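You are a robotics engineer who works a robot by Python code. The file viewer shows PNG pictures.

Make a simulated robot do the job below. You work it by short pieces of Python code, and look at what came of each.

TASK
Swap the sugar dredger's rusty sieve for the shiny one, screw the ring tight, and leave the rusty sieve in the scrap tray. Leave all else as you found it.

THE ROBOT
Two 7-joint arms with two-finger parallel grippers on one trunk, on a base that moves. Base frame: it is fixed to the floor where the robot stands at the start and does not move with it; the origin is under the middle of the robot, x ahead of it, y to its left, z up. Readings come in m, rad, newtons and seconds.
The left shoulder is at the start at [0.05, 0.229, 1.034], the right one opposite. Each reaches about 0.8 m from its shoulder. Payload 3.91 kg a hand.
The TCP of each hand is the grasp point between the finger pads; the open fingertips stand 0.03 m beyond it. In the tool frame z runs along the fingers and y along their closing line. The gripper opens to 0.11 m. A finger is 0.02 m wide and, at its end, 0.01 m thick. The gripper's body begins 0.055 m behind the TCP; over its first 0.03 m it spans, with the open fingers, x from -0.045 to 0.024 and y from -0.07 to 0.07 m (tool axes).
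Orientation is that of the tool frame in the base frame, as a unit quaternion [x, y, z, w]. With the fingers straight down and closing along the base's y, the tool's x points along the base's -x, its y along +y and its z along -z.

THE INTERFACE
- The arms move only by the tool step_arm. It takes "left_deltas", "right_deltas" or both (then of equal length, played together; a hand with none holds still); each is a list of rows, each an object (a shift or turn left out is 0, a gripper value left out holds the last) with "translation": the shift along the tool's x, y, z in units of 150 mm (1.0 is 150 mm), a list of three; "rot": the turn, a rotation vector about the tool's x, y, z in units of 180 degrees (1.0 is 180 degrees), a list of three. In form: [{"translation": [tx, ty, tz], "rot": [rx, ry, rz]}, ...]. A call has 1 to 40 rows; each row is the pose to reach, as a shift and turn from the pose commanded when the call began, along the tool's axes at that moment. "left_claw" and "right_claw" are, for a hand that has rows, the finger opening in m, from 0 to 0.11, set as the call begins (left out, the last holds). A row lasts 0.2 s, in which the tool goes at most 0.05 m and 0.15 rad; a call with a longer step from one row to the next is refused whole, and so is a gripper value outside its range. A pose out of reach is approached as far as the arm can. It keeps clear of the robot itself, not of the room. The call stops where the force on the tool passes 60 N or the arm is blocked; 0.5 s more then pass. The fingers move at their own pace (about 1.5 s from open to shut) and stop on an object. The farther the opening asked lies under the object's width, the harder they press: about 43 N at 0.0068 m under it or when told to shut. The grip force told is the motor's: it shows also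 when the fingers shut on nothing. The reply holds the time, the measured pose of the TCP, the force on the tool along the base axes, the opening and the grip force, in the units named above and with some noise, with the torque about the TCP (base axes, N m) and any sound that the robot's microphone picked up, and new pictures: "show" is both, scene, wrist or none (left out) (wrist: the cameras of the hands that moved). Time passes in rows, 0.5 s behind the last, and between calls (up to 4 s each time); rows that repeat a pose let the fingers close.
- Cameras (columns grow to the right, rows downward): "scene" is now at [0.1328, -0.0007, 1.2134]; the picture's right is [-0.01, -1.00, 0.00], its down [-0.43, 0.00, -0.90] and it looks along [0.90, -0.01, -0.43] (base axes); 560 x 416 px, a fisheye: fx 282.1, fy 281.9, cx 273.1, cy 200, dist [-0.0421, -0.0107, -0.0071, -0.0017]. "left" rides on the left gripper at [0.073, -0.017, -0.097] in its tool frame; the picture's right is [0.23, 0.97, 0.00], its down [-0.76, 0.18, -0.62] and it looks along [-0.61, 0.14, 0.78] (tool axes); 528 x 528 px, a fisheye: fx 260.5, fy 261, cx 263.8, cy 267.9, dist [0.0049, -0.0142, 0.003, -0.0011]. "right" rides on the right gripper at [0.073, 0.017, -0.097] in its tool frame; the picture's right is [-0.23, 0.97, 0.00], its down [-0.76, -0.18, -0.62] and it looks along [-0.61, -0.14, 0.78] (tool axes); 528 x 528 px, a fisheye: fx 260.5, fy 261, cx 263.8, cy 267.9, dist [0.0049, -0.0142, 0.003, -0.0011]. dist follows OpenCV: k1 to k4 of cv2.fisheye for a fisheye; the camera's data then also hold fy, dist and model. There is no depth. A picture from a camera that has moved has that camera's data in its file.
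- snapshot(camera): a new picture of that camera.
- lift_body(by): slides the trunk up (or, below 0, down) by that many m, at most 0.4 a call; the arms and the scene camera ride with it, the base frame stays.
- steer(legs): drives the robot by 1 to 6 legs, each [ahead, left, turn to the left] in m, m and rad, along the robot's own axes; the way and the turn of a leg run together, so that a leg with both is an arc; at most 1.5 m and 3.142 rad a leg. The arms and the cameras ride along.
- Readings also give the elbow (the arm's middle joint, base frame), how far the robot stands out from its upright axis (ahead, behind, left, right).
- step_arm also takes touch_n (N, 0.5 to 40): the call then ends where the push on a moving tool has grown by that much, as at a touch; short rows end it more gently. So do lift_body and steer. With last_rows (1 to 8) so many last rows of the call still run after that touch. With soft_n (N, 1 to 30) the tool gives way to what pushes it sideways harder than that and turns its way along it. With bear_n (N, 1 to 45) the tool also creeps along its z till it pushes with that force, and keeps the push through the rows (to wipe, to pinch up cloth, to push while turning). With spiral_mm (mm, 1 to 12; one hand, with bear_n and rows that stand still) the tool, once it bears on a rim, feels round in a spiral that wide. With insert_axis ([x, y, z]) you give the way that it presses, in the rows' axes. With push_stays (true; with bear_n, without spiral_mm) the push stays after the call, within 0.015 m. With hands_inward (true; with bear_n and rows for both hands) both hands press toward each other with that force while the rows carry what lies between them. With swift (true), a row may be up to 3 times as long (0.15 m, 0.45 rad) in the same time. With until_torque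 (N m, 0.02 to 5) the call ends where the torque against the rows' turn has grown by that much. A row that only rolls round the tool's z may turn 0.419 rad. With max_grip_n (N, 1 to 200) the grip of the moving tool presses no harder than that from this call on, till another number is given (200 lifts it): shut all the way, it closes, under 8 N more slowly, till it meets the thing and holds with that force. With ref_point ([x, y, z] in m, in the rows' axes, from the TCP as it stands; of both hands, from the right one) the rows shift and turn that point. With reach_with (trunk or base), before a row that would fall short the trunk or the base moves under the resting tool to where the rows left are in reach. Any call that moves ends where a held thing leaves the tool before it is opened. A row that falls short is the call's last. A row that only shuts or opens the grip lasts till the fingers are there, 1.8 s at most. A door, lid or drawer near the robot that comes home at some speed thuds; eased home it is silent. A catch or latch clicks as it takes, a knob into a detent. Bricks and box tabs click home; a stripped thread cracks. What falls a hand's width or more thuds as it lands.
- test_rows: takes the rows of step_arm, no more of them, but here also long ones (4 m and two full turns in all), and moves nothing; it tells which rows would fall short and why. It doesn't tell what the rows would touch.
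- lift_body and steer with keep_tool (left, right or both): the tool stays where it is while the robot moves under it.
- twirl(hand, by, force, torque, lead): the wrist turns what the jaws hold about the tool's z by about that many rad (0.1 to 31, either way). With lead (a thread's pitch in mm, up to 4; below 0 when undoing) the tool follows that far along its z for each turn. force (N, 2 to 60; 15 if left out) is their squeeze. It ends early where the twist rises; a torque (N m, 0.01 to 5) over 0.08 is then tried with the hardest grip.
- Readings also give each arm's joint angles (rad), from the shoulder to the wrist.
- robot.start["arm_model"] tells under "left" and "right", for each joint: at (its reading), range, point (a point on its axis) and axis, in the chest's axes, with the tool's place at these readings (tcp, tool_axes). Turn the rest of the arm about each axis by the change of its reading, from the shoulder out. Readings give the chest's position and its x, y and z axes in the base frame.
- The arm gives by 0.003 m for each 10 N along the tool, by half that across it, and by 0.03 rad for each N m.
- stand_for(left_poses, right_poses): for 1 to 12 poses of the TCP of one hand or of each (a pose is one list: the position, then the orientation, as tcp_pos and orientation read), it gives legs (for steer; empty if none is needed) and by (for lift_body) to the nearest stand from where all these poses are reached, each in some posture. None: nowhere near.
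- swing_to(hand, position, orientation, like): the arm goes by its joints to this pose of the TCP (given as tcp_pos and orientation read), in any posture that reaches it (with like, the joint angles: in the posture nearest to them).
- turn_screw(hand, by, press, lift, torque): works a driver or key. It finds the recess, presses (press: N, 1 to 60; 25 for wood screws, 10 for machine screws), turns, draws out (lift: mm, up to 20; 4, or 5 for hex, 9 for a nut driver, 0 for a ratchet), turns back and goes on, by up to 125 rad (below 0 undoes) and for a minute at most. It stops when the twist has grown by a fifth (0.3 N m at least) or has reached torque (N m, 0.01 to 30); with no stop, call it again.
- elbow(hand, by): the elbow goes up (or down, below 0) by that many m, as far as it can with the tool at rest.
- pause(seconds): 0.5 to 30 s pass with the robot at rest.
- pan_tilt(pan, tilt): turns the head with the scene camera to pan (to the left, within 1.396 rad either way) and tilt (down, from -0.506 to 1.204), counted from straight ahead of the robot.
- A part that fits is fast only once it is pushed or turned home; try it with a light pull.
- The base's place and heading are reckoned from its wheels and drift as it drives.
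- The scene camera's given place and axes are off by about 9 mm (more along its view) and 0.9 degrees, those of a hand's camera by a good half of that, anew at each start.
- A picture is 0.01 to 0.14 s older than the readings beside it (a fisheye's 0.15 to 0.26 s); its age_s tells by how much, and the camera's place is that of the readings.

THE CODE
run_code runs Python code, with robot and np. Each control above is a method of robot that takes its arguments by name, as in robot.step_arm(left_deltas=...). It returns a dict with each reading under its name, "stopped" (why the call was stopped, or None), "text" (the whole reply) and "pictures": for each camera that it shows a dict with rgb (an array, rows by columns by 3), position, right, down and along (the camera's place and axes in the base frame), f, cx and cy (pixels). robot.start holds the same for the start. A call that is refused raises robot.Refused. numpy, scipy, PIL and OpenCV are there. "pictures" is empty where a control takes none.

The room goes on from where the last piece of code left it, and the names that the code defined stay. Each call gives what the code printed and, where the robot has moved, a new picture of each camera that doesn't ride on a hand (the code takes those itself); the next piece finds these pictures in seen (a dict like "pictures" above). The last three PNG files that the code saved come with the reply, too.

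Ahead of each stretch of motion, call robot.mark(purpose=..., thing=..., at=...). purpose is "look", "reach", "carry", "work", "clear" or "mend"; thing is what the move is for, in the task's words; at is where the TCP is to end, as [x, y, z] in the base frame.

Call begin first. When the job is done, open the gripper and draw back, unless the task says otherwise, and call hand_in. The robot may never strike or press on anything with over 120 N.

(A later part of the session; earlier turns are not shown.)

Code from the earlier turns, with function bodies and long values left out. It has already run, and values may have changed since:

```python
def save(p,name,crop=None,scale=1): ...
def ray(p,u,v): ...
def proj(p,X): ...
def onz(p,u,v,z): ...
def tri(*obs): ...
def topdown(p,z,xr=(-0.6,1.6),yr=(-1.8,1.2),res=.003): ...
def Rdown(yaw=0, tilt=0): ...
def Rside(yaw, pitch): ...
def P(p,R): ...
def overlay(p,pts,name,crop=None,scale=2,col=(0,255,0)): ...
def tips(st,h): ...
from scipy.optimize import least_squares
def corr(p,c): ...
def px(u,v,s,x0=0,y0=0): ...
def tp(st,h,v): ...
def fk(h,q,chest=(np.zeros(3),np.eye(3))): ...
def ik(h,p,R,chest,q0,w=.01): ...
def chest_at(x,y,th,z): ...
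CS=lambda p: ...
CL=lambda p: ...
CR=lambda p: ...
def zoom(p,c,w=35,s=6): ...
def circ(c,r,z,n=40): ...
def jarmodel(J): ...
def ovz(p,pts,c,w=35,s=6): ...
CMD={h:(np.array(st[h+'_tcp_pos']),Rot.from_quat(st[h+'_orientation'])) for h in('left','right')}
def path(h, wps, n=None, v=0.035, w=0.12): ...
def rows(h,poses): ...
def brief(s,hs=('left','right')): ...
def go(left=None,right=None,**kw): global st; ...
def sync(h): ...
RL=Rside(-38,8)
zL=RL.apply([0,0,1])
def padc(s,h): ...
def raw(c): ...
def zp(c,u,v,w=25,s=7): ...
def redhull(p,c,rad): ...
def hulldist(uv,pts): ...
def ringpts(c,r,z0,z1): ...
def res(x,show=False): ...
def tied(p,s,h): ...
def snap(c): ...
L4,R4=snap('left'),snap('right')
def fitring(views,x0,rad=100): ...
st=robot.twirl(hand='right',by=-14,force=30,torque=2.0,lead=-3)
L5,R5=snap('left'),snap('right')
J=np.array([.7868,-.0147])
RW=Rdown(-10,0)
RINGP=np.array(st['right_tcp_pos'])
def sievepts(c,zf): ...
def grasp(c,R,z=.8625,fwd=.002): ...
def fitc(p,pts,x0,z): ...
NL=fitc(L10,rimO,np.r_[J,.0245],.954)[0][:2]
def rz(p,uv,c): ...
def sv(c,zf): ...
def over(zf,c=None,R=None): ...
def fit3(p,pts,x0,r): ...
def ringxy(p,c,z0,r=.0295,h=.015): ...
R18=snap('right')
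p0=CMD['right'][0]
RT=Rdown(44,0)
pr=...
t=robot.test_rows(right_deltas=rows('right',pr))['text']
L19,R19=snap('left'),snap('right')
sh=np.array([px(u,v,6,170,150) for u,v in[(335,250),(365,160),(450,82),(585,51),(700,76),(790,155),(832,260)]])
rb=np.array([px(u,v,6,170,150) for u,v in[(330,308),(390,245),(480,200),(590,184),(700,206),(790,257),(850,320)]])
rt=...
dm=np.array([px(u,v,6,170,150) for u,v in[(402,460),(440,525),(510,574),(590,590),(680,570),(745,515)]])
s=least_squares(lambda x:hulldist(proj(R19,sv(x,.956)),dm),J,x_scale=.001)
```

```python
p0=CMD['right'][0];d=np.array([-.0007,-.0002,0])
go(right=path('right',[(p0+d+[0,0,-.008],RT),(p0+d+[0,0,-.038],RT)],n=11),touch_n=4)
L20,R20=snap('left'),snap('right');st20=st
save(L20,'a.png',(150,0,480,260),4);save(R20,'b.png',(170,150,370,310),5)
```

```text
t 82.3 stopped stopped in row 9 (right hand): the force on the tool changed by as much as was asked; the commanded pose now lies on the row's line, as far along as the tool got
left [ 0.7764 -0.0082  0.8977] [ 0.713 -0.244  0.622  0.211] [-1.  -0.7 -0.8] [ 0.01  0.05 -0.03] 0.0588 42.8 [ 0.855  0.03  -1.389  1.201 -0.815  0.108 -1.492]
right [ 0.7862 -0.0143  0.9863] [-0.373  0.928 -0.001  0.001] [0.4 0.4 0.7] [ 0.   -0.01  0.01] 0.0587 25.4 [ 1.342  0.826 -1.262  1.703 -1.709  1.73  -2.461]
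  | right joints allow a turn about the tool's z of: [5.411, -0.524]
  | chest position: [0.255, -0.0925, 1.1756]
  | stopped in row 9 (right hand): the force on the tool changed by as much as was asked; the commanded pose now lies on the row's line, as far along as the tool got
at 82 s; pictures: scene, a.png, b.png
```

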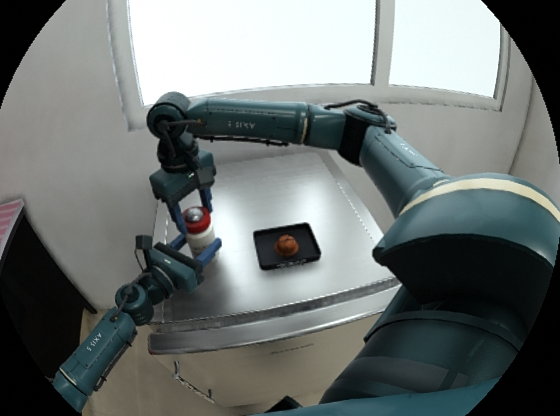

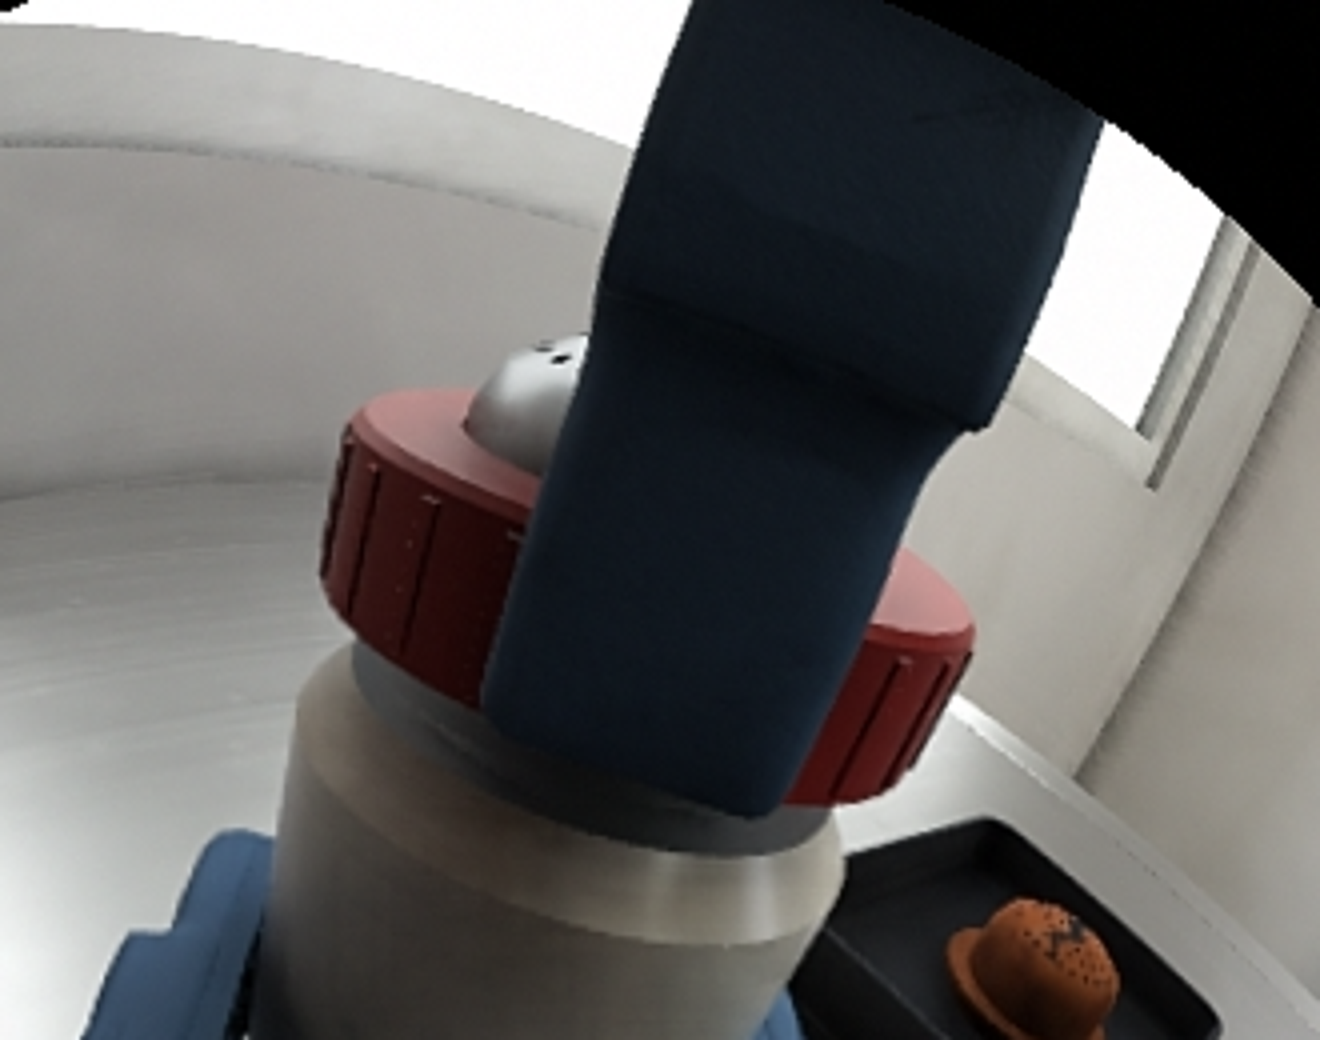

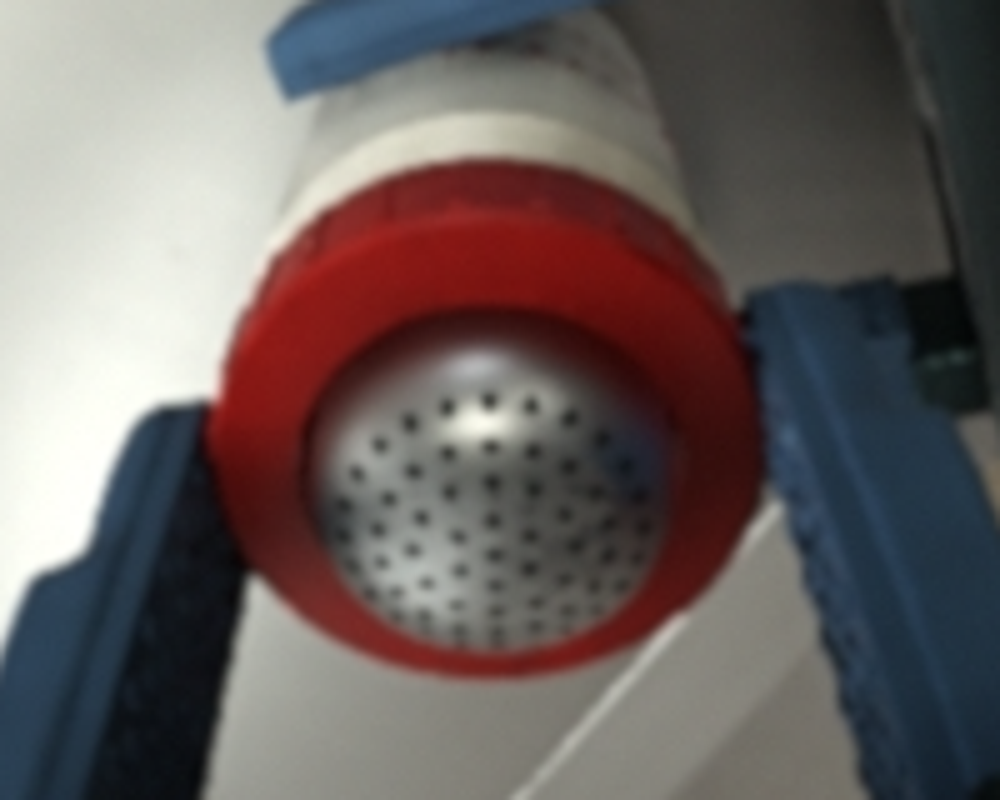

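```python
robot.mark(purpose='work',thing='ring',at=[0.786,-0.0143,0.977])
st=robot.twirl(hand='right',by=20,force=30,torque=0.9,lead=3)
brief(st);sync('right')
L21,R21=snap('left'),snap('right');st21=st
save(L21,'a.png',(150,50,450,350),4);save(L4,'c.png',(150,50,450,350),4);save(R21,'b.png',scale=1.5)
```

```text
t 124.6 stopped the twist at the wrist rose to the torque asked for
left [ 0.7775 -0.0073  0.8965] [ 0.714 -0.244  0.621  0.211] [-0.1  0.4  0.4] [ 0.    0.06 -0.02] 0.0583 40.7 [ 0.86   0.03  -1.395  1.199 -0.813  0.105 -1.489]
right [ 0.7863 -0.0139  0.9793] [ 0.729  0.685 -0.001 -0.002] [-0.6  0.5 -0.1] [-0.01  0.01  0.02] 0.0743 0.1 [ 1.239  0.805 -1.138  1.703 -1.775  1.782 -0.079]
  | chest position: [0.2551, -0.0923, 1.1757]
  | fingers rolled: 18.012
  | strokes: 8
  | stopped: the twist at the wrist rose to the torque asked for
at 125 s; pictures: scene, a.png, c.png, b.png
```

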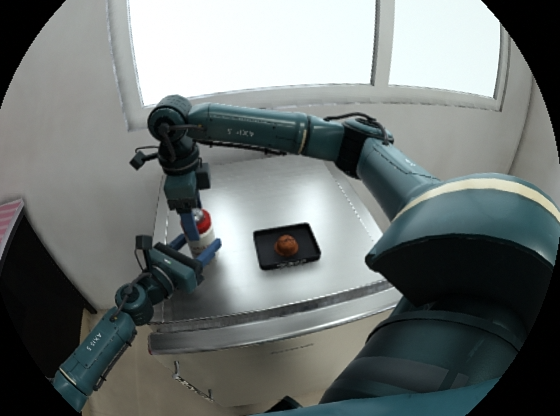

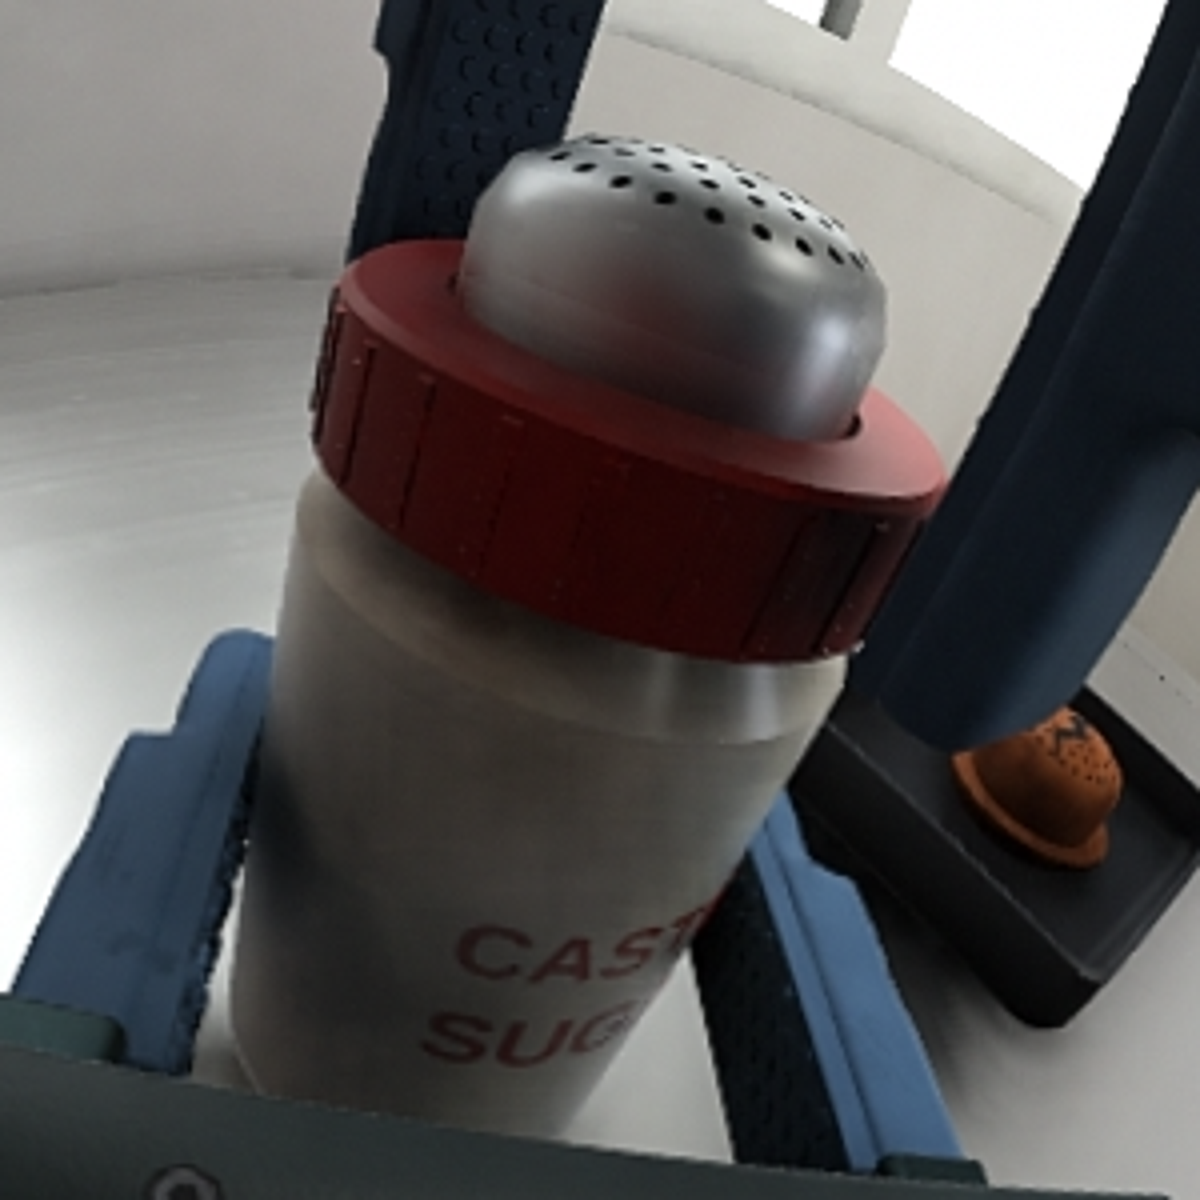

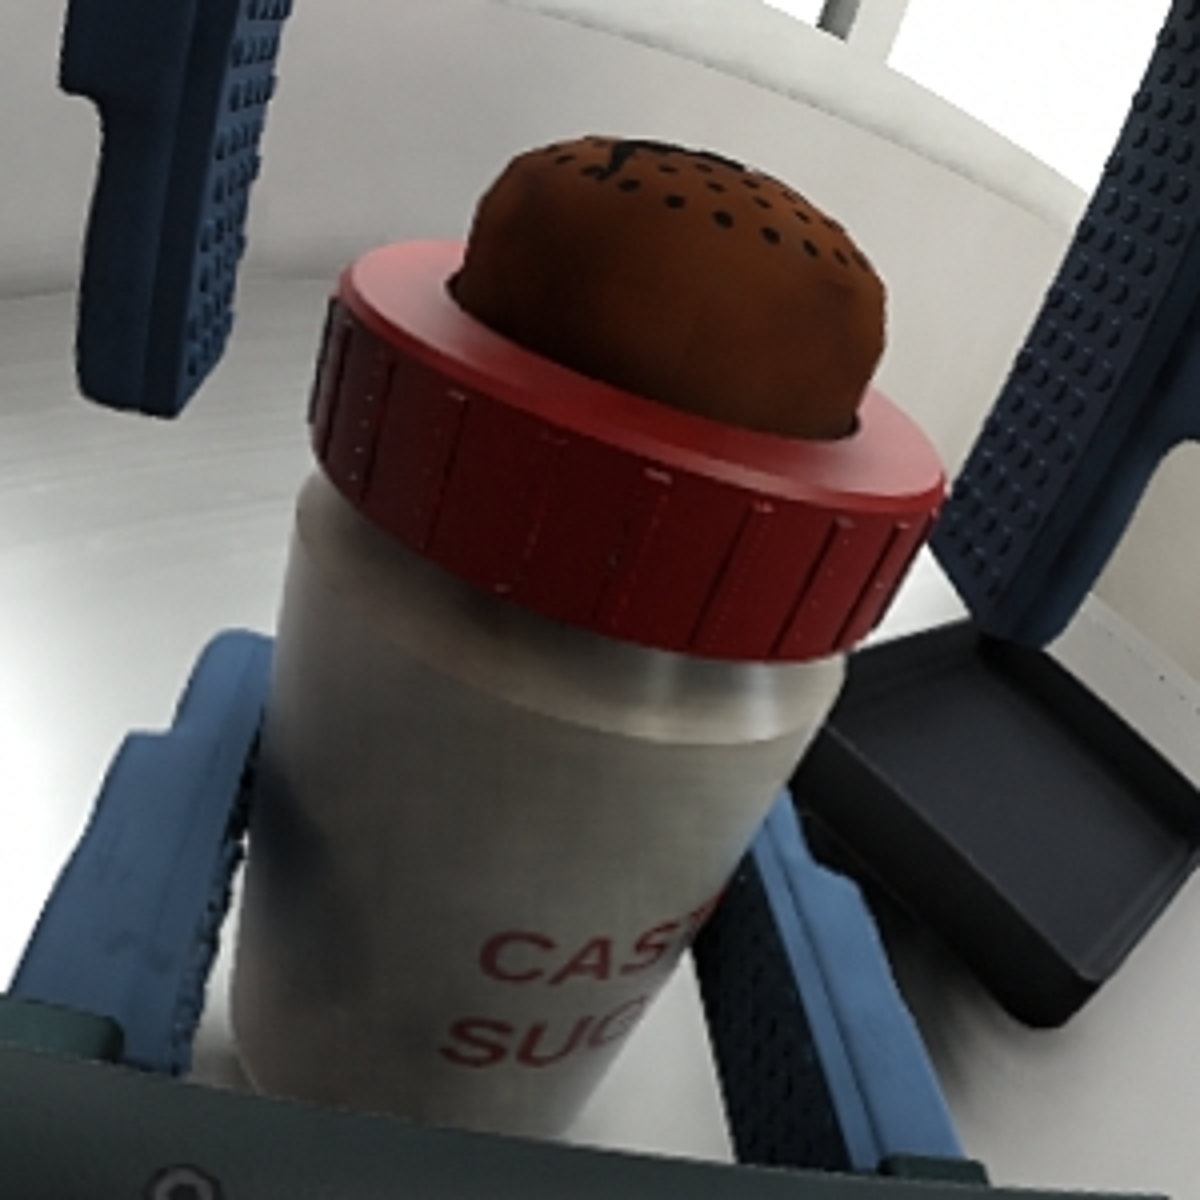

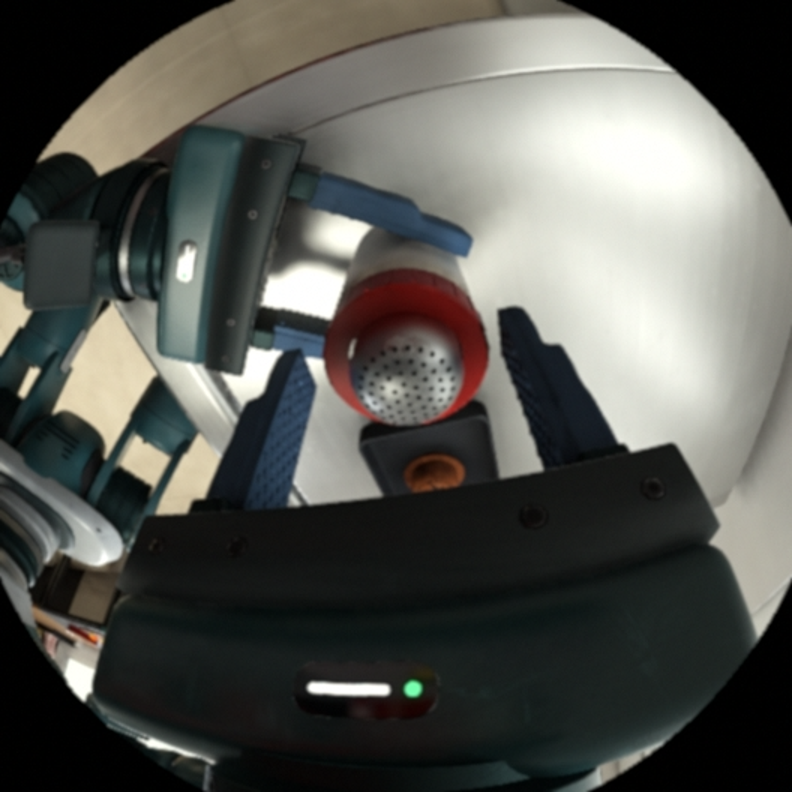

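```python
pL=CMD['left'][0];pR,RRn=CMD['right']
endL=pL-zL*.15+[0,0,.05]
robot.mark(purpose='clear',thing='sugar dredger',at=[float(a) for a in endL])
go(left=[CMD['left']],left_claw=.09)
pl=path('left',[(pL-zL*.06,RL),(endL,RL)],n=7);pr=path('right',[(pR+[0,0,.06],RRn),(pR+[-.02,-.06,.14],RRn)],n=7)
t=robot.test_rows(left_deltas=rows('left',pl),right_deltas=rows('right',pr))['text'];print(t);assert 'every row' in t
assert st['left_gripper_width']>.08
go(pl,pr)
save(snap('left'),'a.png',scale=2);save(snap('scene'),'b.png',(130,140,390,330),4)
```

```text
t 125.3 stopped None
left [ 0.7775 -0.0073  0.8965] [ 0.714 -0.244  0.621  0.211] [0.3 0.5 0.5] [-0.02  0.   -0.01] 0.0895 0.1 [ 0.86   0.03  -1.395  1.199 -0.813  0.105 -1.489]
right [ 0.7863 -0.0139  0.9793] [ 0.729  0.684  0.    -0.002] [0.7 0.2 0. ] [ 0.   -0.01 -0.02] 0.0743 0.0 [ 1.239  0.805 -1.138  1.703 -1.775  1.782 -0.077]
  | left joints allow a turn about the tool's z of: [1.92, -6.283]
  | chest position: [0.2551, -0.0924, 1.1757]
every row is in reach
t 127.2 stopped None
left [0.6592 0.0838 0.9673] [ 0.715 -0.244  0.621  0.21 ] [1.  0.7 0.5] [ 0.    0.   -0.03] 0.0895 0.1 [ 1.096  0.567 -1.609  1.866 -0.656 -0.087 -1.377]
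right [ 0.7674 -0.0743  1.1193] [ 0.729  0.684  0.001 -0.002] [0.  0.1 1.2] [-0.03  0.05  0.  ] 0.0743 0.1 [ 1.796  0.998 -1.426  1.819 -1.361  1.859 -0.045]
  | left joints allow a turn about the tool's z of: [2.793, -6.283]
  | right joints allow a turn about the tool's z of: [2.967, -2.967]
  | chest position: [0.2552, -0.0924, 1.1753]
at 127 s; pictures: scene, a.png, b.png
```

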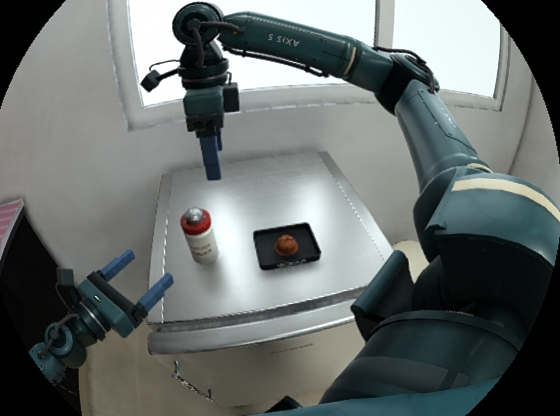

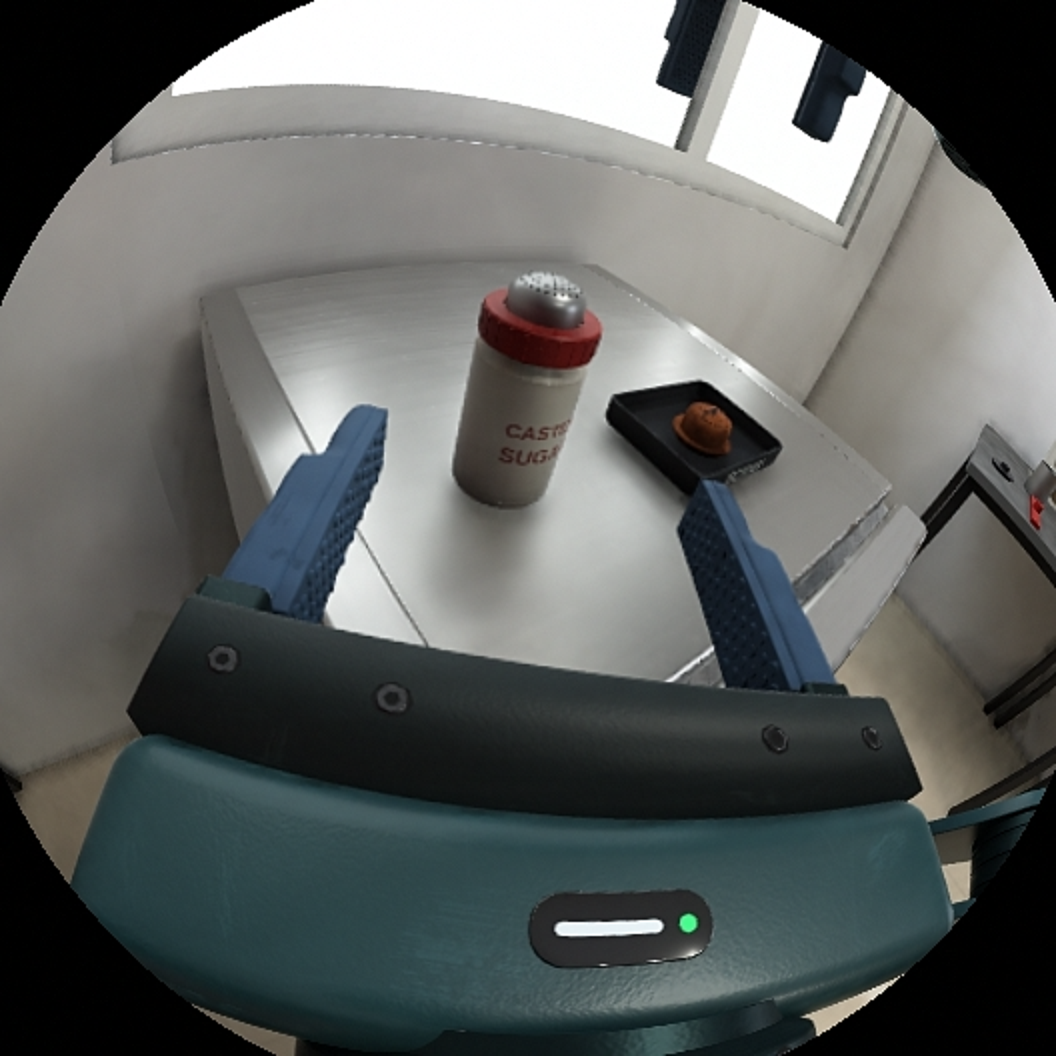

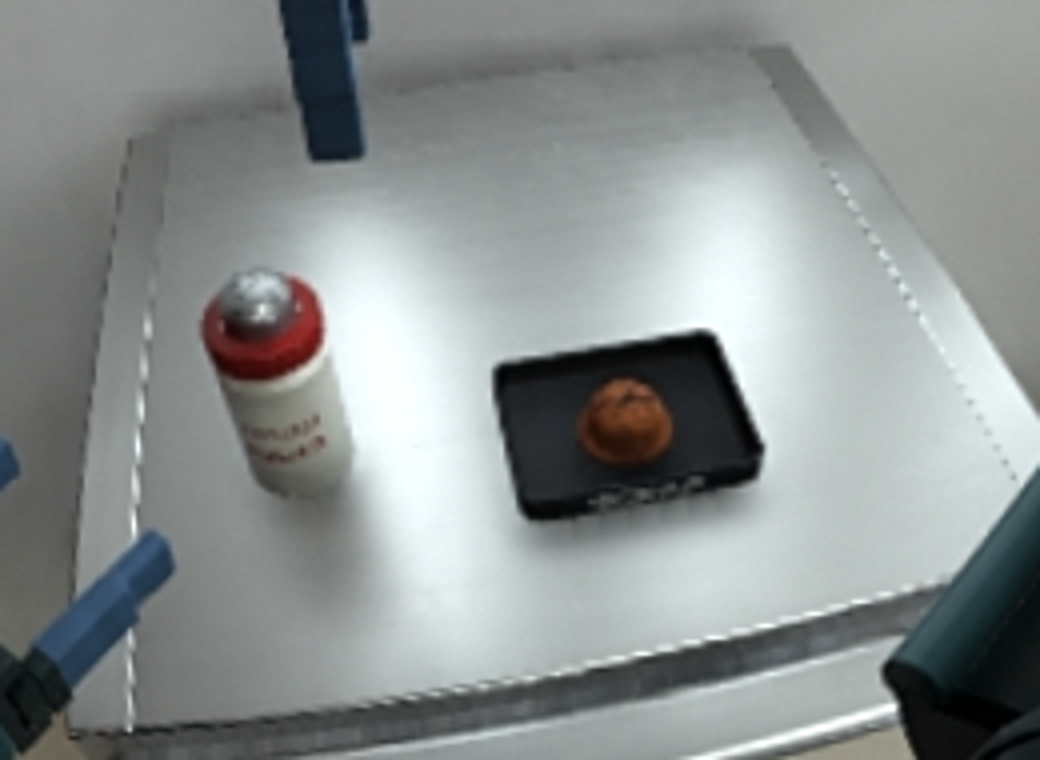

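Request:
hand_in()

```text
Handed in.
```

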